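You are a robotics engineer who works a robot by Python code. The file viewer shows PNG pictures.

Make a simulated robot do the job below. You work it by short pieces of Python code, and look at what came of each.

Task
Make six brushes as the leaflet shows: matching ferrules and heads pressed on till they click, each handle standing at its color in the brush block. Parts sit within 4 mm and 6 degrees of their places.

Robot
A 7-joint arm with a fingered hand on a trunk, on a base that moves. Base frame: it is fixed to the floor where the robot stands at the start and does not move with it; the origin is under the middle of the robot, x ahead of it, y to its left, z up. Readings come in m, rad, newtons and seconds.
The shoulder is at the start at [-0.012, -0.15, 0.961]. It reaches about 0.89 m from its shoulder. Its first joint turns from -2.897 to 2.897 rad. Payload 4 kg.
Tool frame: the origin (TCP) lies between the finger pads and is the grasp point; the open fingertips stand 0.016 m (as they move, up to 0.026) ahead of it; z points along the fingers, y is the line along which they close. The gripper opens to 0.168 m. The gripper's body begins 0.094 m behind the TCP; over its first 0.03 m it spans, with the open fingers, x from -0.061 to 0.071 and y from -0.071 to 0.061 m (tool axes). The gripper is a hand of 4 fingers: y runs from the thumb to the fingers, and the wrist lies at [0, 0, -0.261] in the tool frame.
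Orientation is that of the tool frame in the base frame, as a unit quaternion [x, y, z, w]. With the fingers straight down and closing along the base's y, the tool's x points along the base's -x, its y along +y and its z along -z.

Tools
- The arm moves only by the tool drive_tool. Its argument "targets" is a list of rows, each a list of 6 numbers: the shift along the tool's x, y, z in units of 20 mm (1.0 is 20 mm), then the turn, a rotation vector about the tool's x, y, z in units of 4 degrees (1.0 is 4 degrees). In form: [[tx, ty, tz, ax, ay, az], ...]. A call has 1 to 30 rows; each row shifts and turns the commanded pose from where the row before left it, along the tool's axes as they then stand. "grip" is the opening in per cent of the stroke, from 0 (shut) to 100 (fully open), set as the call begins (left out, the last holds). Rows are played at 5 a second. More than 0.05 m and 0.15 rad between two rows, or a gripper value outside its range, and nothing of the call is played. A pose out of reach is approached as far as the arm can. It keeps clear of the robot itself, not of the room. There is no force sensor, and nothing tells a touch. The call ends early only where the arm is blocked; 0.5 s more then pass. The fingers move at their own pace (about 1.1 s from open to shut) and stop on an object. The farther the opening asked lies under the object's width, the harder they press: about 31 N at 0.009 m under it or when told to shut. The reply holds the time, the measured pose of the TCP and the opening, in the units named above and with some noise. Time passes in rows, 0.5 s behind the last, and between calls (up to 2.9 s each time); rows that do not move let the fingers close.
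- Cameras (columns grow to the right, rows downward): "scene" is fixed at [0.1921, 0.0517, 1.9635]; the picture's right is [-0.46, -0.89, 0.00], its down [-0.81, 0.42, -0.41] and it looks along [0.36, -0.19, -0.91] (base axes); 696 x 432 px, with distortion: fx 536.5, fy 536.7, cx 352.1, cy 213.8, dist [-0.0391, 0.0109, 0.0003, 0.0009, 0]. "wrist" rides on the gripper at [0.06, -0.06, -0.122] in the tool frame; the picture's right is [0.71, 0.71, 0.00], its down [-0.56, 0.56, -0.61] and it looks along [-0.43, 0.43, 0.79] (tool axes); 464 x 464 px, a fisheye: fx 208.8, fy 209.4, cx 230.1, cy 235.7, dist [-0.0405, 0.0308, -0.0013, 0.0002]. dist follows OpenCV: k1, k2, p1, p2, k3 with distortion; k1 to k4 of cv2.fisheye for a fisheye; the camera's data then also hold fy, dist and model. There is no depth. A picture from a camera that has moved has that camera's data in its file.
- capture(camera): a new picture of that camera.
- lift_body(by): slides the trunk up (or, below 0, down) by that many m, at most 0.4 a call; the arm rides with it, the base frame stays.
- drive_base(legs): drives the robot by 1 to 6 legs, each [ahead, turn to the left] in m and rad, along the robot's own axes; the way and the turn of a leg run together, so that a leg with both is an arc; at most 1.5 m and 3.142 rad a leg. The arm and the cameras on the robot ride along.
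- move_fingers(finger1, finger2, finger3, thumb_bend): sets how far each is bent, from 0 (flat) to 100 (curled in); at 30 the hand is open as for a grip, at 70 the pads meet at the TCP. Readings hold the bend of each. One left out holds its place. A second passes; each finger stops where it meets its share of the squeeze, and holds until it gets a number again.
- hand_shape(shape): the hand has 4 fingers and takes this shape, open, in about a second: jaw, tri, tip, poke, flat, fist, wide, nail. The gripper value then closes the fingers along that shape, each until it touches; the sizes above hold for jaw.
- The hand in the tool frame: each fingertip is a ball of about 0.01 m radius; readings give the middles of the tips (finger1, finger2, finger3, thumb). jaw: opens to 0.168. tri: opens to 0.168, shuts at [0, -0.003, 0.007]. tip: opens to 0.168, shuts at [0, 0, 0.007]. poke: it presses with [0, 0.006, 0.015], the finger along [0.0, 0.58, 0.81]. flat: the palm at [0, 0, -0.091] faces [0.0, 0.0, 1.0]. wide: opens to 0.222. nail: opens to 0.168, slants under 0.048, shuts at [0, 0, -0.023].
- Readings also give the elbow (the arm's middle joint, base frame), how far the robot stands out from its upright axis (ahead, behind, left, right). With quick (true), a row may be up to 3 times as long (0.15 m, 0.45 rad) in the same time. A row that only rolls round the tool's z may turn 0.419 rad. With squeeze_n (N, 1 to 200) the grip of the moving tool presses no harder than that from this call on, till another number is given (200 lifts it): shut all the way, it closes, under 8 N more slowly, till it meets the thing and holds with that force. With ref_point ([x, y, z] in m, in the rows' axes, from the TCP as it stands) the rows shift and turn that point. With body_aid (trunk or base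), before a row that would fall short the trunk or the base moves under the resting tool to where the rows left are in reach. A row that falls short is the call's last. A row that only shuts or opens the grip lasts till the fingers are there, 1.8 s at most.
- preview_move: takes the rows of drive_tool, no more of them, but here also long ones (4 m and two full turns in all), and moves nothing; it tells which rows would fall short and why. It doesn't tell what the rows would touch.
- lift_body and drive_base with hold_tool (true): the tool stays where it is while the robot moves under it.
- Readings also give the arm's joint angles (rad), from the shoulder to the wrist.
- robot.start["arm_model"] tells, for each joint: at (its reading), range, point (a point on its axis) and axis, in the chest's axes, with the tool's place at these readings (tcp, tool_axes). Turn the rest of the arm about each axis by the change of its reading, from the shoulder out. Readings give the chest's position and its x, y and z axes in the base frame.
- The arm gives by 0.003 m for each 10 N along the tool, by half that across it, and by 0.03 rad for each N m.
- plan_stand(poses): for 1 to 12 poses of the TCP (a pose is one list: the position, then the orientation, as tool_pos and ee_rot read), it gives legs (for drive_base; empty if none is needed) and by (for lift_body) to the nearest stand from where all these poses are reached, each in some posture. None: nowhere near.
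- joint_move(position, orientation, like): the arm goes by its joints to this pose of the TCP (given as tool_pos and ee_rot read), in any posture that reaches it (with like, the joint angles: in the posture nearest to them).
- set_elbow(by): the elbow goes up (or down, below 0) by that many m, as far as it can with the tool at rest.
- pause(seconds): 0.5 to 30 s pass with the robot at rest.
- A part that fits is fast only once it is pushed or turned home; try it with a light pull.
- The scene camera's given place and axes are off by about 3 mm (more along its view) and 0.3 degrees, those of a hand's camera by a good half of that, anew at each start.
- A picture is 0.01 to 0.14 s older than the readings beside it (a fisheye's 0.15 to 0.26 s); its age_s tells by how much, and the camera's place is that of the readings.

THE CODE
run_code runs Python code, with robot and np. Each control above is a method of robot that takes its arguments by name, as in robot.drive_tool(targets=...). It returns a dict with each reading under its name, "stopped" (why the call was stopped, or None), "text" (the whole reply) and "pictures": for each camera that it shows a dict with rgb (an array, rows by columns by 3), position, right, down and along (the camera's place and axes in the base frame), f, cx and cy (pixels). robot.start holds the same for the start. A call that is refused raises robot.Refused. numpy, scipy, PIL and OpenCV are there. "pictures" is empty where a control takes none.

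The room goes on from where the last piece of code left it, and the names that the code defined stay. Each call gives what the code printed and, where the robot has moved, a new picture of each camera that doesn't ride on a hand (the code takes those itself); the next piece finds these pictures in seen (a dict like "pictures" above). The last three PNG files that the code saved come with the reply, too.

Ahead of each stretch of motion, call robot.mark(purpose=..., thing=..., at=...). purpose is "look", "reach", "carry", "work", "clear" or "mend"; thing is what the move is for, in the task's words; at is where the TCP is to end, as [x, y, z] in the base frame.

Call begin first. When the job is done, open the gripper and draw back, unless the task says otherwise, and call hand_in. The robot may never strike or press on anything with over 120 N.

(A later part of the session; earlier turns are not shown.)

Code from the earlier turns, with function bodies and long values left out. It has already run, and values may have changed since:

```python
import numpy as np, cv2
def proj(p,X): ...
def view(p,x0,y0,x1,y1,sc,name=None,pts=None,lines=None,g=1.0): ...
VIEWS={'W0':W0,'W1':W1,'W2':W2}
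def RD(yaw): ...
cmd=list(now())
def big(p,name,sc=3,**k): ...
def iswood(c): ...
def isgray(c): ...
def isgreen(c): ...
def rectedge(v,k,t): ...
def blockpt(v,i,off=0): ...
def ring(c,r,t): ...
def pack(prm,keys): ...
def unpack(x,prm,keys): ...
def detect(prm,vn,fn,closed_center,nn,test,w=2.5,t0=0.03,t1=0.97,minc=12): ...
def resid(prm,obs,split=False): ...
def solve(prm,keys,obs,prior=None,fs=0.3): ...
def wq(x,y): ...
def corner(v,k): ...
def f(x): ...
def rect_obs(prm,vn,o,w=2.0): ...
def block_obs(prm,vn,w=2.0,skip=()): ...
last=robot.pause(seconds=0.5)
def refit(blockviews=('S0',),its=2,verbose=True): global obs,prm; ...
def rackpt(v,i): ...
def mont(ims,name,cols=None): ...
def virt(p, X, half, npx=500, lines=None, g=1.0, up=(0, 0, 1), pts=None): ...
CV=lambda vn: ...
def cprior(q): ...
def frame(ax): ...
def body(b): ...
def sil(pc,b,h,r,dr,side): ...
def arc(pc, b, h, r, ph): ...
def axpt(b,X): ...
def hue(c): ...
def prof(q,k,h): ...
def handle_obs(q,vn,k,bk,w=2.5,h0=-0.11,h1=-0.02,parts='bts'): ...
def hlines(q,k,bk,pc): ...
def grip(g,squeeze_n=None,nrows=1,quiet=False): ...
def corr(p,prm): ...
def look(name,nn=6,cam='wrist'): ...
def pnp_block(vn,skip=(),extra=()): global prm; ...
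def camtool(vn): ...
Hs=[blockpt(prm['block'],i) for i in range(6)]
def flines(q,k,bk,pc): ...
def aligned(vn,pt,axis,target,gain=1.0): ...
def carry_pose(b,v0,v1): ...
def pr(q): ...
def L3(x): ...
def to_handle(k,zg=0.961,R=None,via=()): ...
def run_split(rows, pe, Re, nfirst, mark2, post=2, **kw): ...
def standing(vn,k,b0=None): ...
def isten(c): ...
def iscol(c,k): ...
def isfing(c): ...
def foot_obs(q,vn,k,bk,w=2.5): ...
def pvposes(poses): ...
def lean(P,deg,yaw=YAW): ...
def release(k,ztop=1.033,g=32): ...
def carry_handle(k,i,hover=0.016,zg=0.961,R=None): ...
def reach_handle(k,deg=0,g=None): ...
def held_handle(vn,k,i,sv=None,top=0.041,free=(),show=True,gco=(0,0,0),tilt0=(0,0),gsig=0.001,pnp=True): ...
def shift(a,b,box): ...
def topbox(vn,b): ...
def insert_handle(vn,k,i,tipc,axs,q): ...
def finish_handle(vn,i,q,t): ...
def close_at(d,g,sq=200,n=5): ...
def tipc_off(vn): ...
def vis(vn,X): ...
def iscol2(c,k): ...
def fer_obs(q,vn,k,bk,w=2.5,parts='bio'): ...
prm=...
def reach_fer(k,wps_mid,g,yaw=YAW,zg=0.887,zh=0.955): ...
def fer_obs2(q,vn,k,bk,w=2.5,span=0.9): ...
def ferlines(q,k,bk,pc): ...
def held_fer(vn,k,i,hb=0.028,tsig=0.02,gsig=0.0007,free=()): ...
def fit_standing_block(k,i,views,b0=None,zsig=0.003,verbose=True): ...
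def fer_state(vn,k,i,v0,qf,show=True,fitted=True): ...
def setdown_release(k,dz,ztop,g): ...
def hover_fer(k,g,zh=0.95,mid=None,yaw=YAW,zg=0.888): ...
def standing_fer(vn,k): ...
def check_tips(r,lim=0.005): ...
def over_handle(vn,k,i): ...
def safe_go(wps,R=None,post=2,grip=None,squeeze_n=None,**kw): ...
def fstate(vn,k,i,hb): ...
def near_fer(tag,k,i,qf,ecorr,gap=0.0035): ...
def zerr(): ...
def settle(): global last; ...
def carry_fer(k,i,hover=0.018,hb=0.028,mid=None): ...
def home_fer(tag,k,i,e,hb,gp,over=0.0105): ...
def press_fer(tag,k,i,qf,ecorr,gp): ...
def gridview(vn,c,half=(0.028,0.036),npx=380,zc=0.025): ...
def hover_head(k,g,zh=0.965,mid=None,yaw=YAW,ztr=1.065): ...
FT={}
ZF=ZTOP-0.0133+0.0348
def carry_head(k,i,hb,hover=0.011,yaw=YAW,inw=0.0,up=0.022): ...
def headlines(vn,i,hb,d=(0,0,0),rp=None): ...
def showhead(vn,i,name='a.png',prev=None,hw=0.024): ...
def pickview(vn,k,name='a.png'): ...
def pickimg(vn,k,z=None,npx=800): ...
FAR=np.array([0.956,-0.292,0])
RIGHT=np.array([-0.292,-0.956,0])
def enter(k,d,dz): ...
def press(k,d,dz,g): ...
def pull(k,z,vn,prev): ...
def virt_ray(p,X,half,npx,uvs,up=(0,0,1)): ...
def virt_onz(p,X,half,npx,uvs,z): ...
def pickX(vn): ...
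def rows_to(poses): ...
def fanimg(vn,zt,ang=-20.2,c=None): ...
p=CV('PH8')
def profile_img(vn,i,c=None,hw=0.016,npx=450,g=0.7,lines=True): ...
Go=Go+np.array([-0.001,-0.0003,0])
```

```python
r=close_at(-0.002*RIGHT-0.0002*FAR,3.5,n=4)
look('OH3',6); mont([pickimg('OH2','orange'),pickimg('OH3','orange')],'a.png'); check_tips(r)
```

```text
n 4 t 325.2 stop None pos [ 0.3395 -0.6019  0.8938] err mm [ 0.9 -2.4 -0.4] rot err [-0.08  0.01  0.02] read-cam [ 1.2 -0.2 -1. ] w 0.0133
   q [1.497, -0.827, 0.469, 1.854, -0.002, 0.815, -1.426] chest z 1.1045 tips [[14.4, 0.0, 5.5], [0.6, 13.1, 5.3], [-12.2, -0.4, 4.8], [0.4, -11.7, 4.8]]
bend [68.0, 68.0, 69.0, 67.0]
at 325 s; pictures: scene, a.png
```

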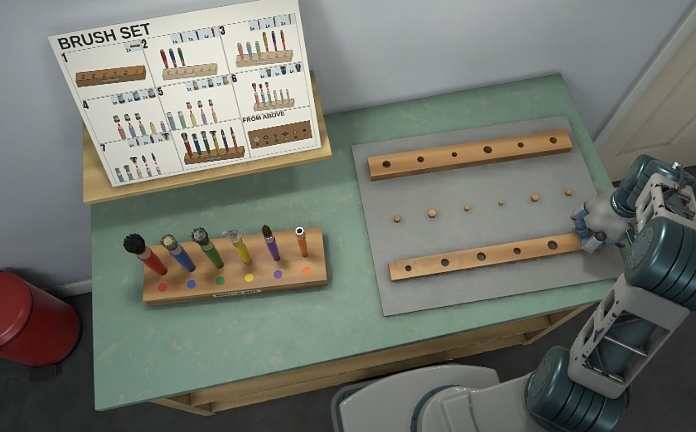

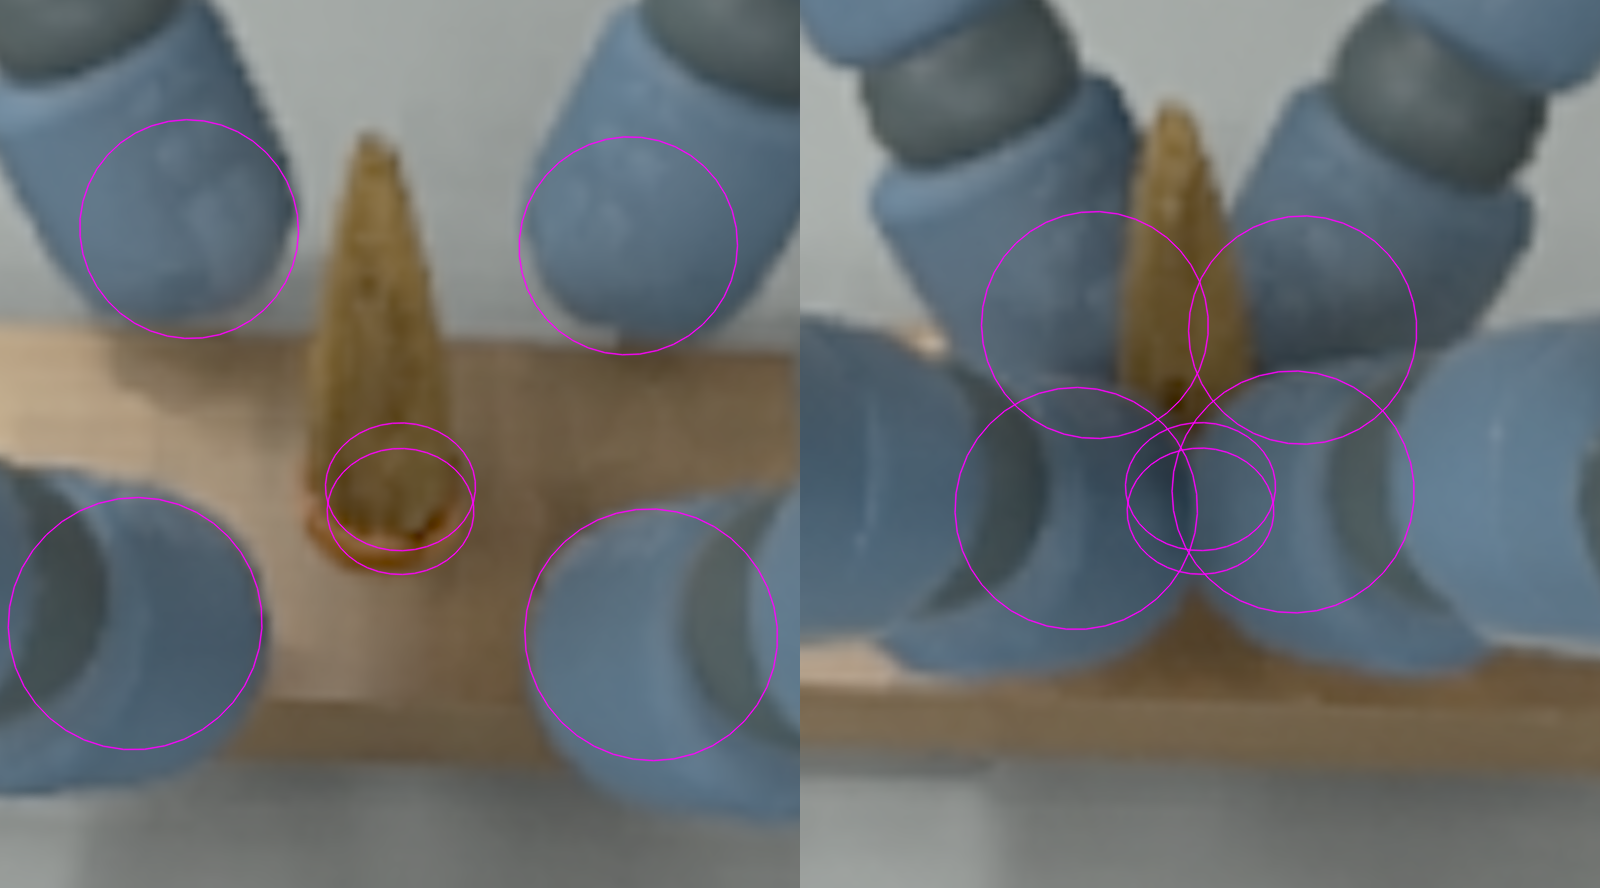

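```python
carry_head('orange',5,0.031,hover=0.008)
look('OH4',8); pnp_block('OH4',skip=tuple(range(6))); showhead('OH4',5,prev=None,hw=0.03)
d=headlines('OH4',5,0.031)[0]-FT['orange'][:3]; print(d,'right',d@RIGHT,'far',d@FAR)
mont([view(VIEWS[v],200,165,270,280,8,g=0.6) for v in ['OH3','OH4','PH4']],'b.png')
big(CV('OH4'),'c.png',3)
```

```text
n 21 t 330.0 stop None pos [ 0.5817 -0.0375  1.0622] err mm [ 1.1 -1.7 -1. ] rot err [-0.05 -0.11 -0.01] read-cam [ 0.9 -0.1  0.2] w 0.0134
   q [0.475, -1.319, 0.204, 1.602, 0.016, 1.333, 0.073] chest z 1.1044 tips [[13.3, 0.5, 5.7], [0.7, 13.8, 4.7], [-12.2, -0.4, 4.8], [-0.4, -12.4, 5.0]]
pnp OH4 dt mm [-0.1   2.96 -0.6 ] dr deg [-0.24 -0.1  -0.03] n 8 mad 0.1
true tcp [ 0.5817 -0.0352  1.0619] cmd [ 0.5806 -0.0359  1.0632]
[ 0.0002 -0.0008  0.0405] right 0.0006769946443276216 far 0.00046637195678200517
at 330 s; pictures: scene, a.png, b.png, c.png
```

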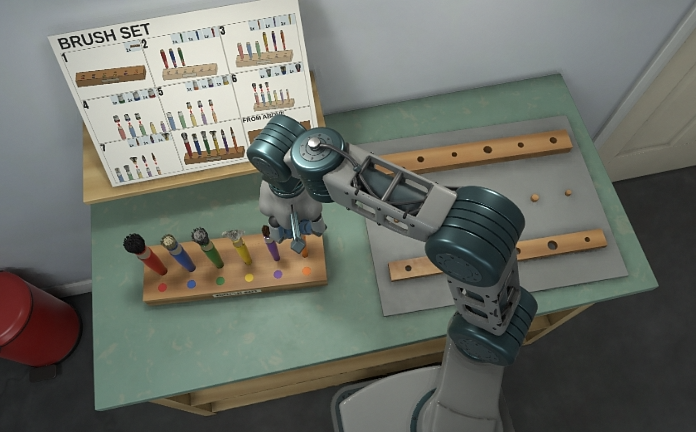

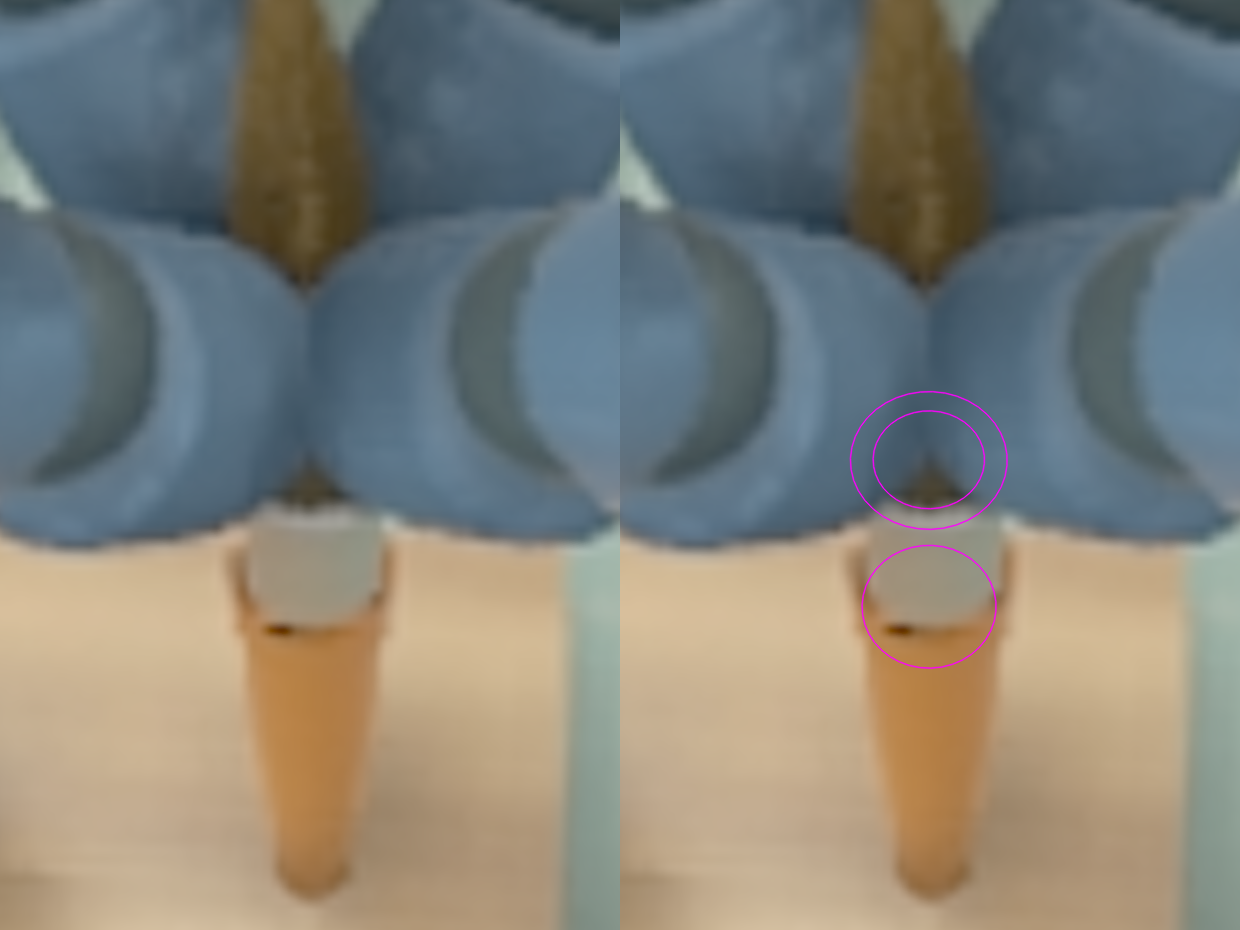

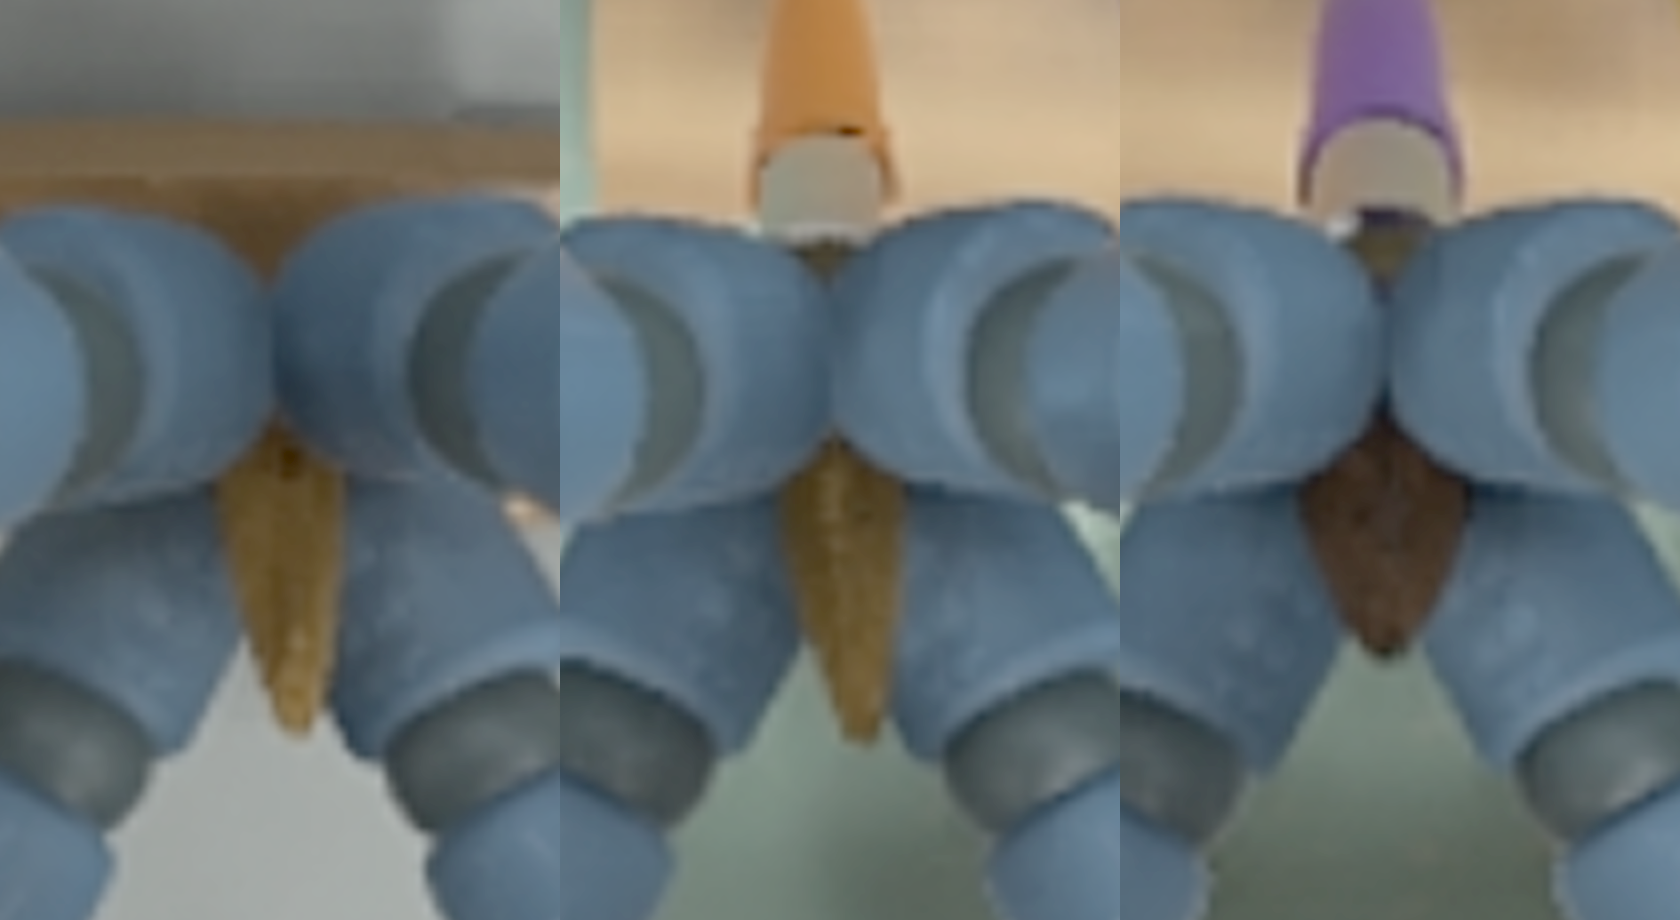

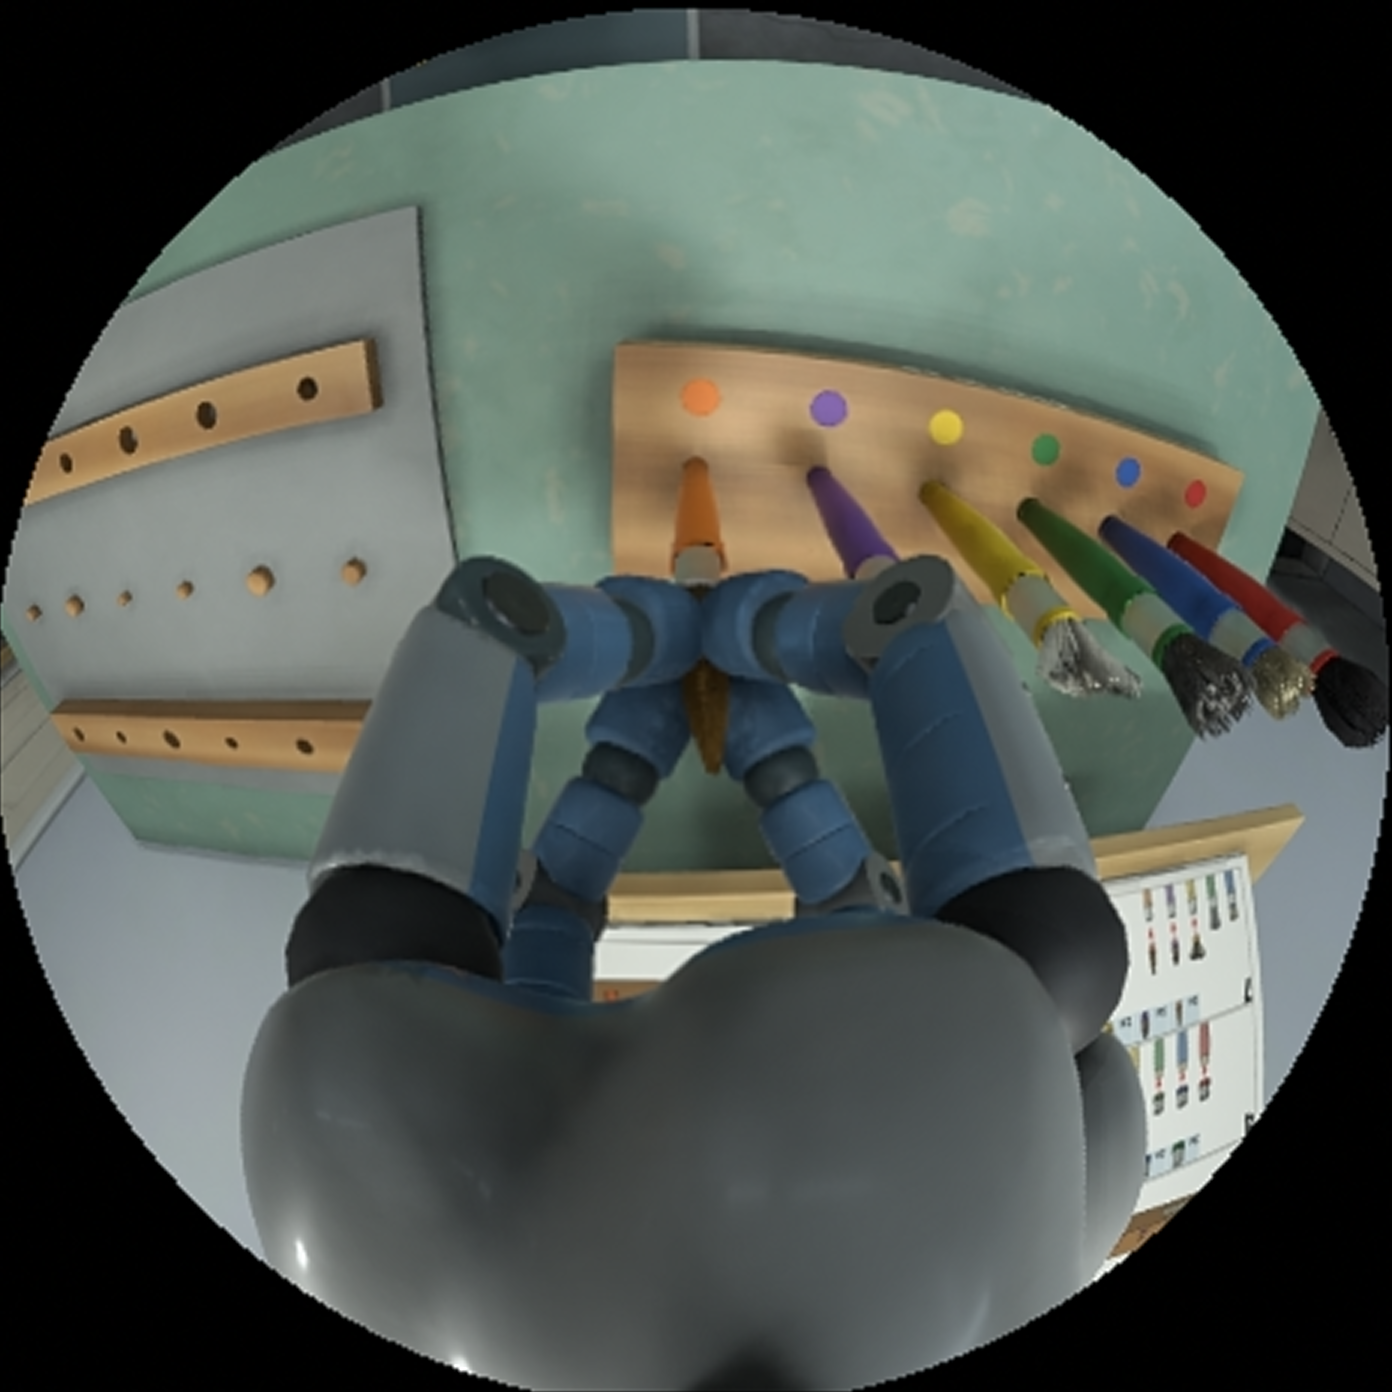

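```python
look('OH4b',24); prm['vOH4b']=prm['vOH4'].copy()
for v in ['OH4b','PH4']:
    im=VIEWS[v]['f32']; print(v)
    for y in range(191,204): print(y,[tuple(int(c) for c in im[y,x]) for x in (231,232,233,234)])
p=CV('OH4'); o=FT['orange'][:3]
for nm,X in [('bore near',np.r_[o[:2],ZF]-0.0055*FAR),('outer near',np.r_[o[:2],ZF]-0.0078*FAR),('plug near 7.5',np.r_[o[:2],ZF+0.0075]-0.0052*FAR),('plug near 10',np.r_[o[:2],ZF+0.010]-0.0052*FAR)]: print(nm,proj(p,X[None]))
mont([view(VIEWS[v],222,186,244,210,35,g=0.6) for v in ['OH4b','PH4']],'a.png')
```

```text
OH4b
191 [(104, 99, 83), (105, 98, 82), (105, 97, 80), (109, 98, 81)]
192 [(107, 104, 92), (107, 102, 91), (106, 100, 88), (108, 101, 87)]
193 [(120, 117, 109), (117, 114, 106), (117, 113, 104), (120, 115, 106)]
194 [(93, 91, 83), (80, 78, 70), (73, 70, 62), (84, 81, 72)]
195 [(55, 52, 44), (43, 40, 31), (35, 31, 22), (46, 43, 34)]
196 [(29, 26, 17), (31, 26, 16), (31, 27, 16), (31, 28, 19)]
197 [(29, 28, 21), (32, 28, 18), (33, 29, 19), (31, 29, 22)]
198 [(30, 32, 31), (29, 28, 22), (30, 29, 23), (31, 32, 30)]
199 [(33, 41, 46), (29, 33, 33), (27, 30, 29), (32, 38, 41)]
200 [(36, 49, 59), (31, 40, 46), (26, 34, 39), (33, 43, 51)]
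201 [(36, 52, 65), (32, 45, 56), (28, 40, 50), (30, 43, 55)]
202 [(33, 51, 66), (31, 46, 60), (28, 43, 56), (27, 42, 55)]
203 [(32, 50, 66), (30, 47, 61), (28, 44, 57), (25, 41, 54)]
PH4
191 [(24, 18, 23), (25, 20, 25), (26, 22, 27), (30, 25, 30)]
192 [(16, 13, 19), (16, 13, 20), (18, 15, 22), (21, 18, 24)]
193 [(24, 21, 21), (24, 22, 22), (25, 23, 23), (26, 23, 23)]
194 [(29, 26, 19), (31, 28, 21), (31, 28, 21), (31, 28, 21)]
195 [(32, 28, 17), (33, 29, 18), (33, 29, 18), (33, 28, 18)]
196 [(33, 29, 18), (34, 30, 17), (35, 30, 18), (34, 30, 19)]
197 [(34, 31, 22), (38, 33, 21), (39, 34, 23), (35, 33, 24)]
198 [(34, 33, 29), (36, 33, 25), (37, 33, 26), (34, 33, 29)]
199 [(30, 34, 36), (28, 27, 25), (31, 29, 28), (31, 33, 34)]
200 [(28, 35, 44), (21, 23, 29), (25, 26, 32), (28, 33, 41)]
201 [(30, 41, 53), (22, 28, 38), (21, 27, 37), (30, 38, 50)]
202 [(31, 45, 59), (20, 30, 43), (19, 28, 41), (26, 37, 50)]
203 [(34, 51, 66), (28, 42, 55), (23, 35, 48), (25, 38, 52)]
bore near [[233.0289 194.4489]]
outer near [[233.0409 192.0381]]
plug near 7.5 [[233.1449 198.9061]]
plug near 10 [[233.1859 200.3605]]
at 330 s; pictures: a.png
```

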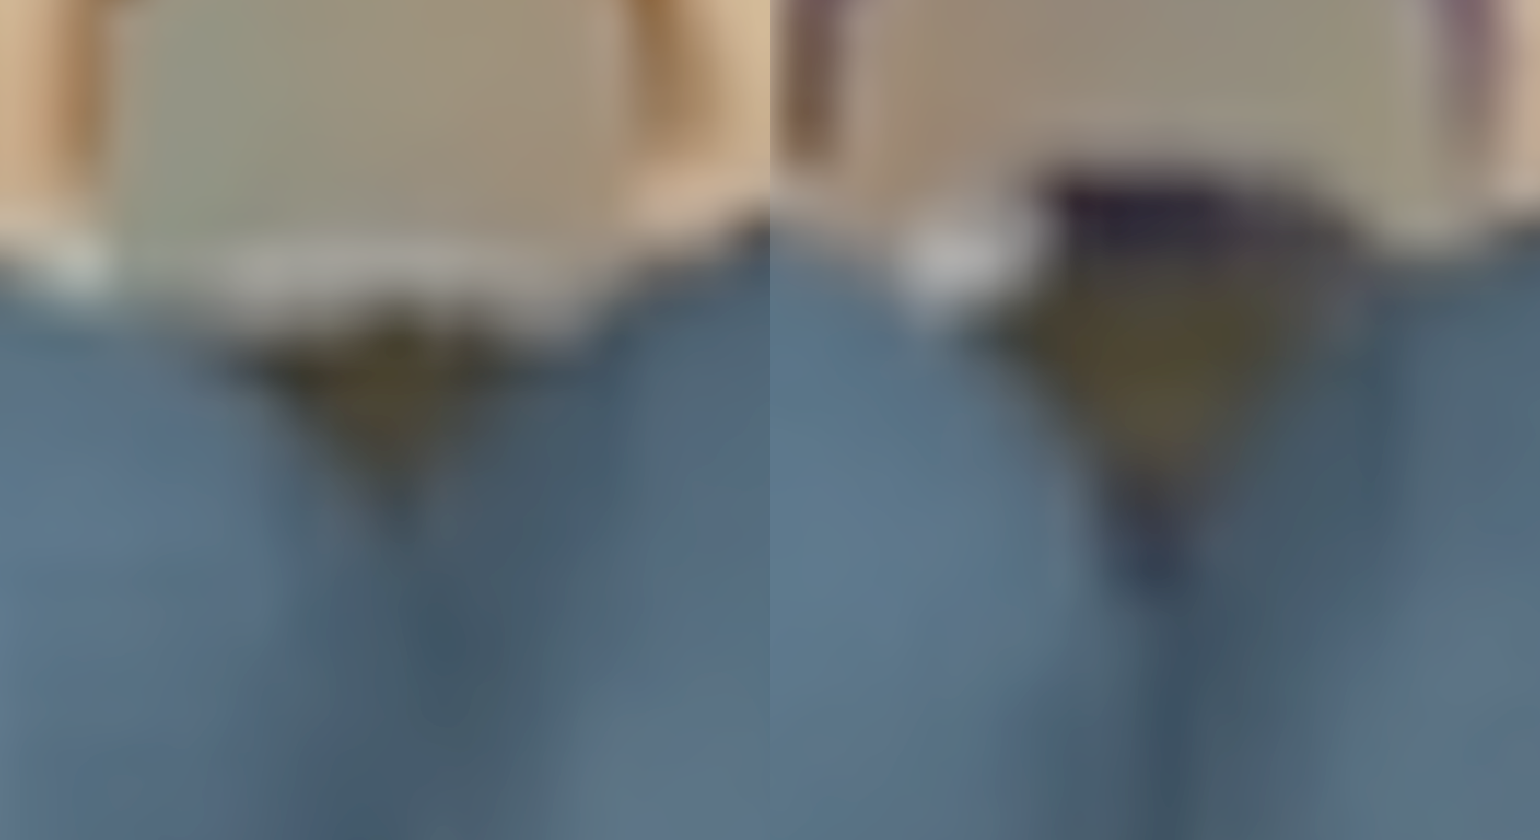

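```python
enter('orange',0.0002*RIGHT,0.013)
look('OH5',8); pnp_block('OH5',skip=tuple(range(6))); showhead('OH5',5,prev='OH4',hw=0.03)
mont([view(VIEWS[v],200,165,270,280,8,g=0.6) for v in ['OH4','OH5']],'b.png')
```

```text
n 3 t 331.6 stop None pos [ 0.5827 -0.0362  1.05  ] err mm [ 2.1 -0.2 -0.2] rot err [ 0.03 -0.14  0.02] read-cam [ 0.2 -1.   1.2] w 0.0134
   q [0.482, -1.326, 0.215, 1.63, 0.012, 1.297, 0.075] chest z 1.1044 tips [[13.3, 0.5, 5.7], [0.7, 13.8, 4.7], [-12.2, -0.4, 4.8], [-0.4, -12.4, 5.0]]
zerr 0.00039590268753109115
pnp OH5 dt mm [-1.19  1.79  0.08] dr deg [-0.25 -0.09  0.02] n 8 mad 0.133
true tcp [ 0.5816 -0.0351  1.0502] cmd [ 0.5805 -0.036   1.0502]
at 332 s; pictures: scene, a.png, b.png
```

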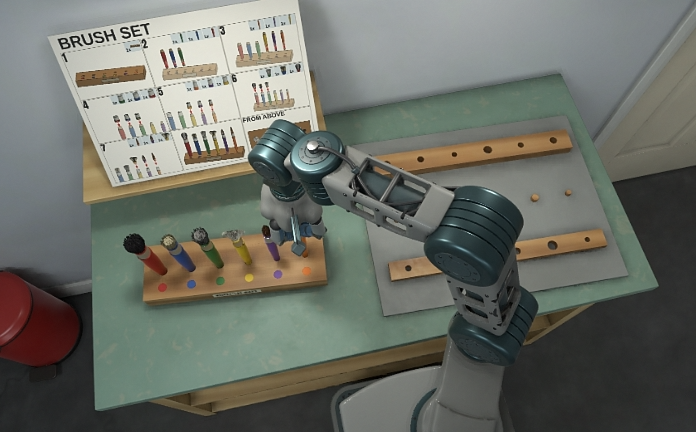

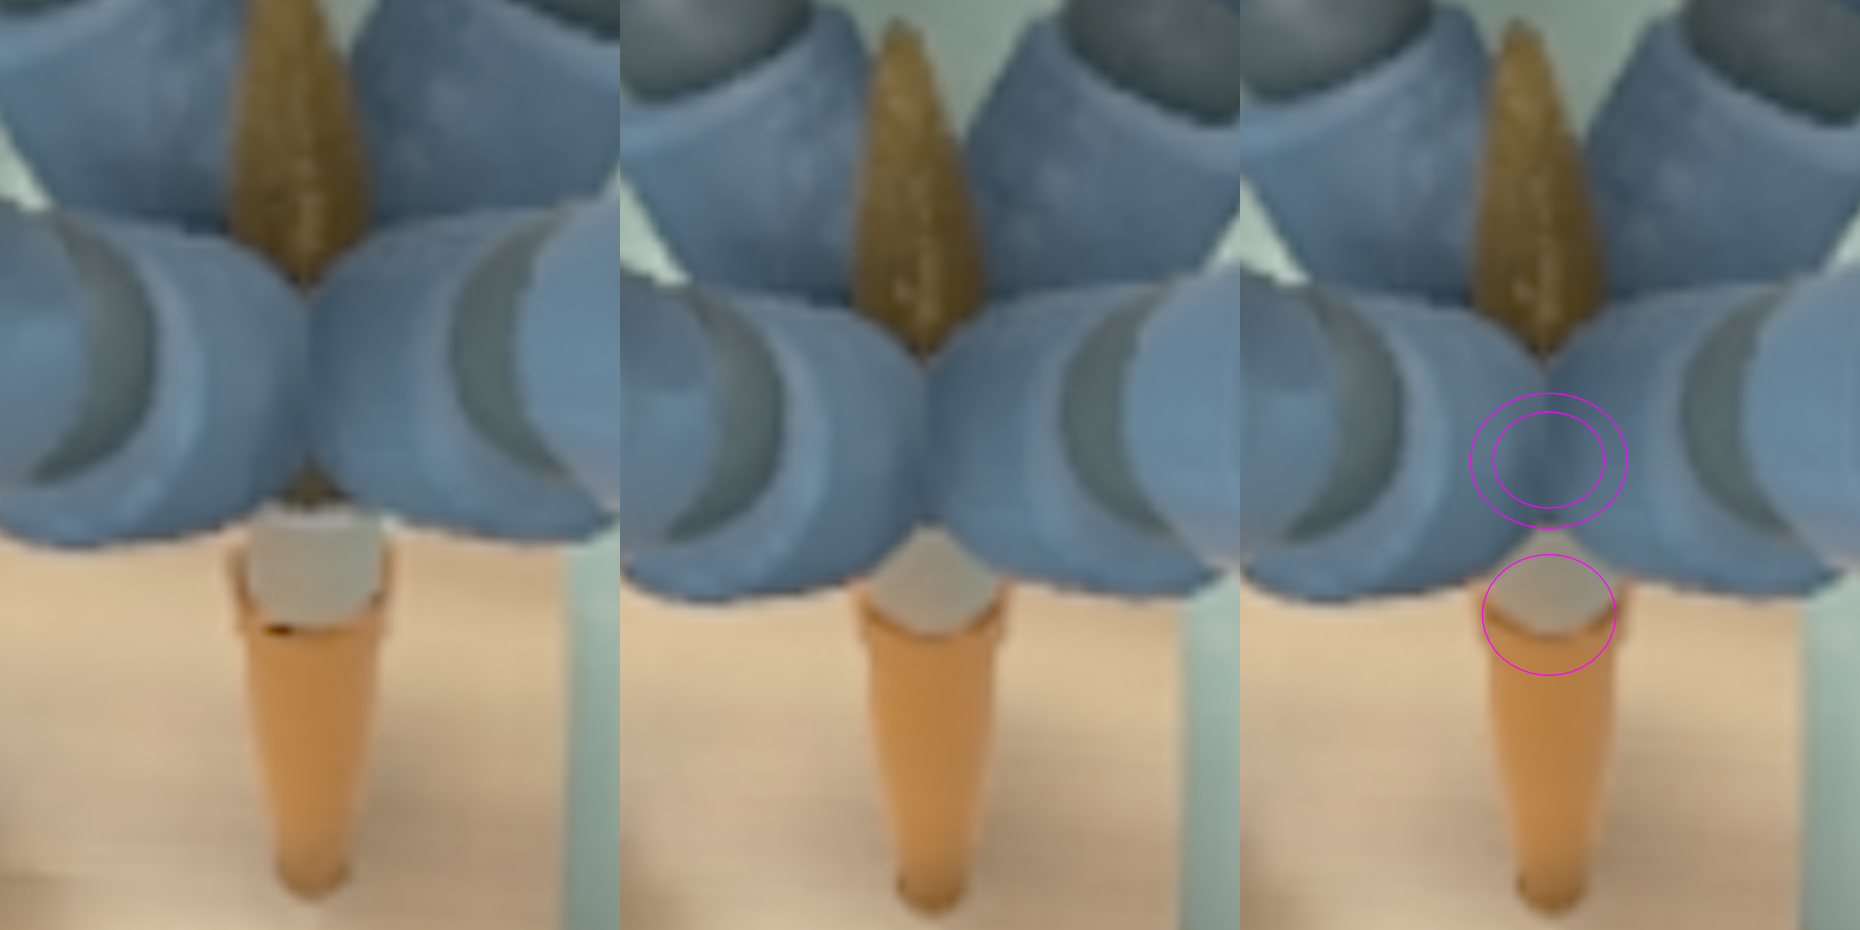

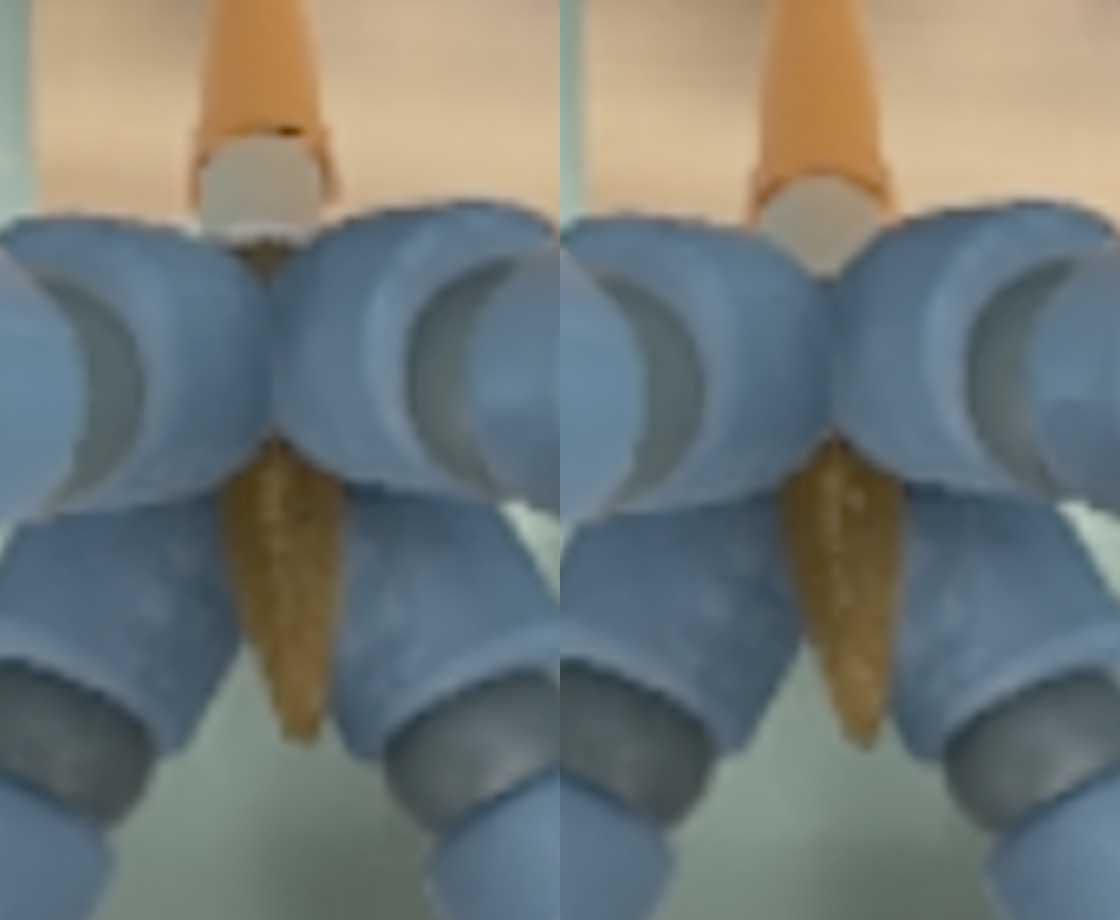

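```python
press('orange',0.0004*RIGHT,0.0167,1)
look('OH6',8); pnp_block('OH6',skip=tuple(range(6))); showhead('OH6',5,prev='OH5',hw=0.03)
mont([view(VIEWS[v],200,165,270,280,8,g=0.6) for v in ['OH5','OH6']],'b.png')
```

```text
n 5 t 333.3 stop None pos [ 0.5828 -0.0371  1.0434] err mm [ 2.3 -0.7  9.9] rot err [ 0.29 -0.8   0.06] read-cam [ 0.7  0.1 -0.6] w 0.0141
   q [0.49, -1.335, 0.22, 1.655, 0.009, 1.255, 0.077] chest z 1.1065 tips [[13.3, 0.5, 5.7], [0.7, 13.8, 4.7], [-12.2, -0.4, 4.8], [-0.3, -11.5, 3.8]]
zerr 0.009613501413349601
pnp OH6 dt mm [-0.94  2.92 -1.14] dr deg [-0.24  0.16  0.  ] n 8 mad 0.126
true tcp [ 0.5815 -0.0347  1.0422] cmd [ 0.5804 -0.0364  1.0335]
at 333 s; pictures: scene, a.png, b.png
```

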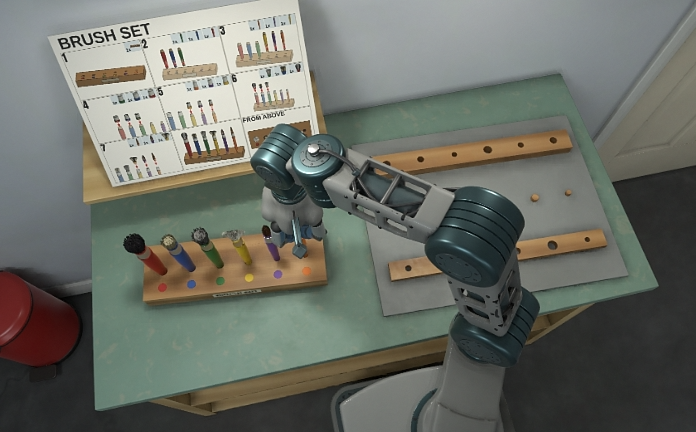

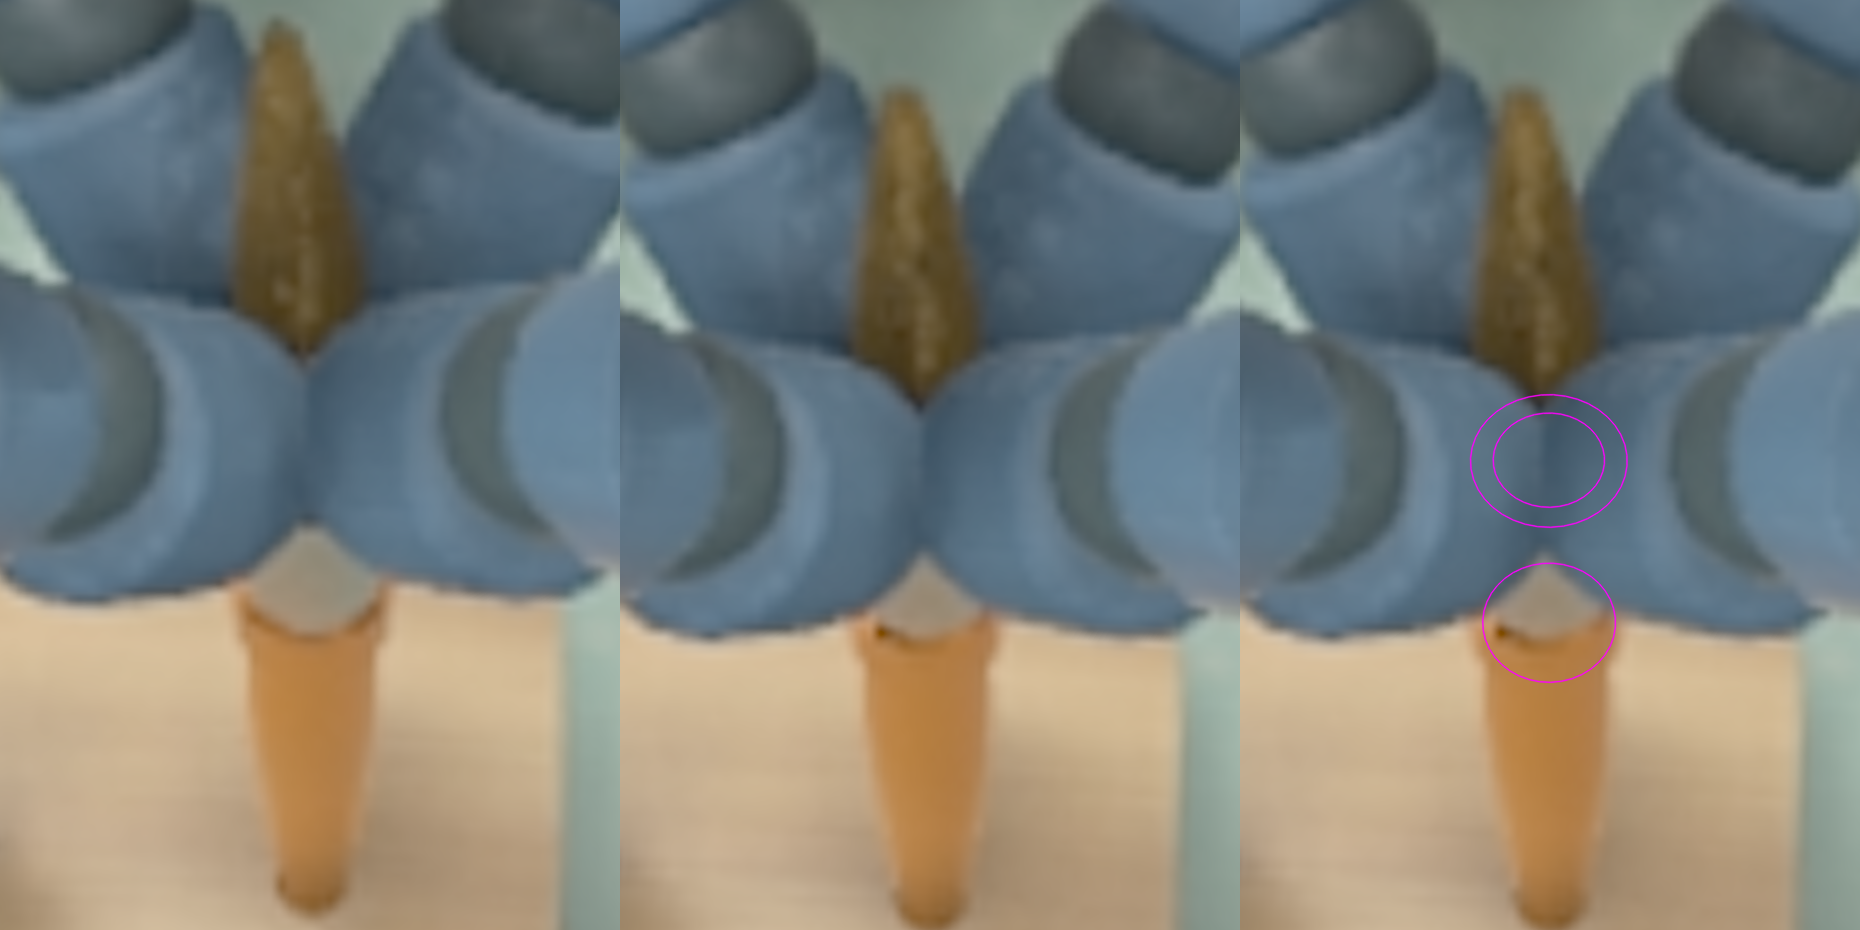

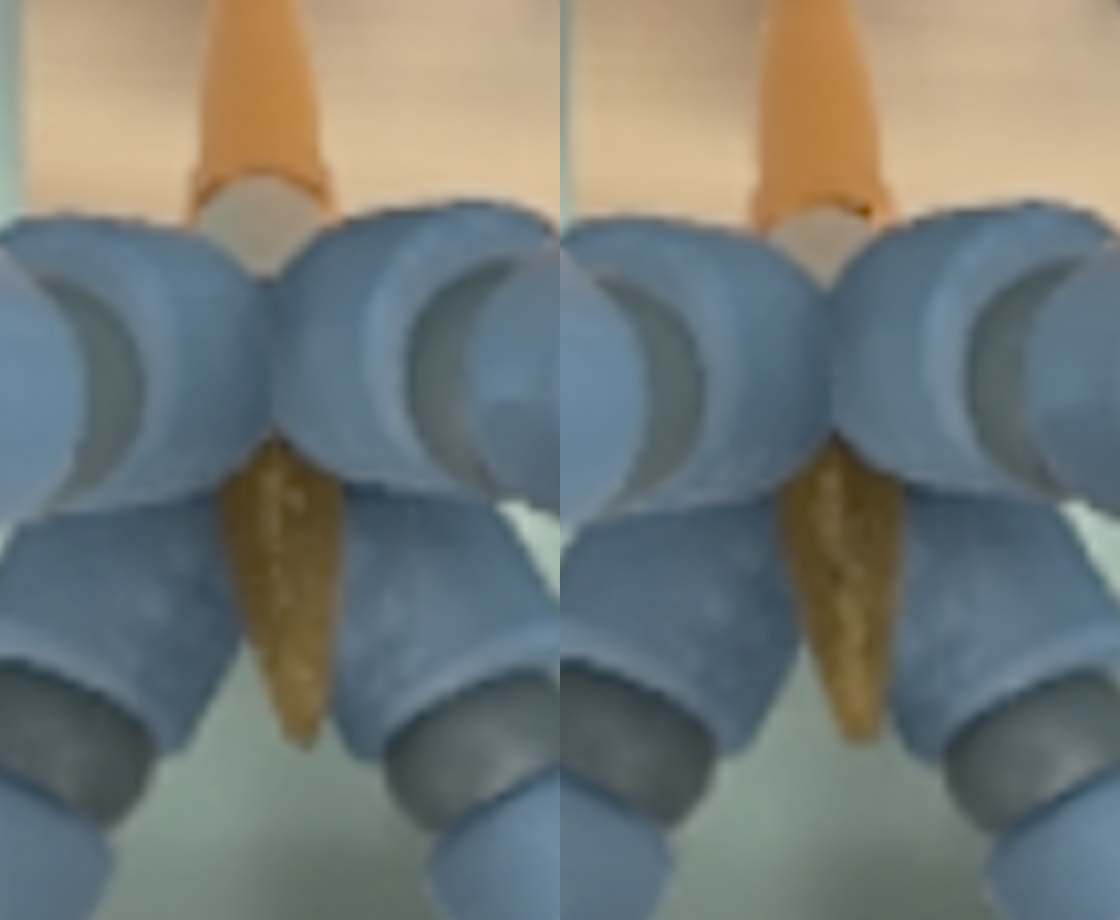

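```python
pull('orange',1.051,'OH7','OH6')
```

```text
n 3 t 334.4 stop None pos [ 0.5811 -0.0381  1.0513] err mm [ 0.7 -1.7  0.3] rot err [ 0.09 -0.18  0.01] read-cam [ 2.2 -0.1 -1.1] w 0.0142
   q [0.48, -1.321, 0.206, 1.639, 0.009, 1.292, 0.075] chest z 1.1059 tips [[13.3, 0.5, 5.7], [0.7, 13.8, 4.7], [-12.2, -0.4, 4.8], [-0.3, -11.5, 3.8]]
zerr -0.0002428109666514633
pnp OH7 dt mm [ 1.1   1.95 -0.86] dr deg [-0.14  0.1  -0.02] n 9 mad 0.099
true tcp [ 0.5819 -0.0365  1.0504] cmd [ 0.5804 -0.0364  1.051 ]
at 335 s; pictures: scene, a.png, b.png
```

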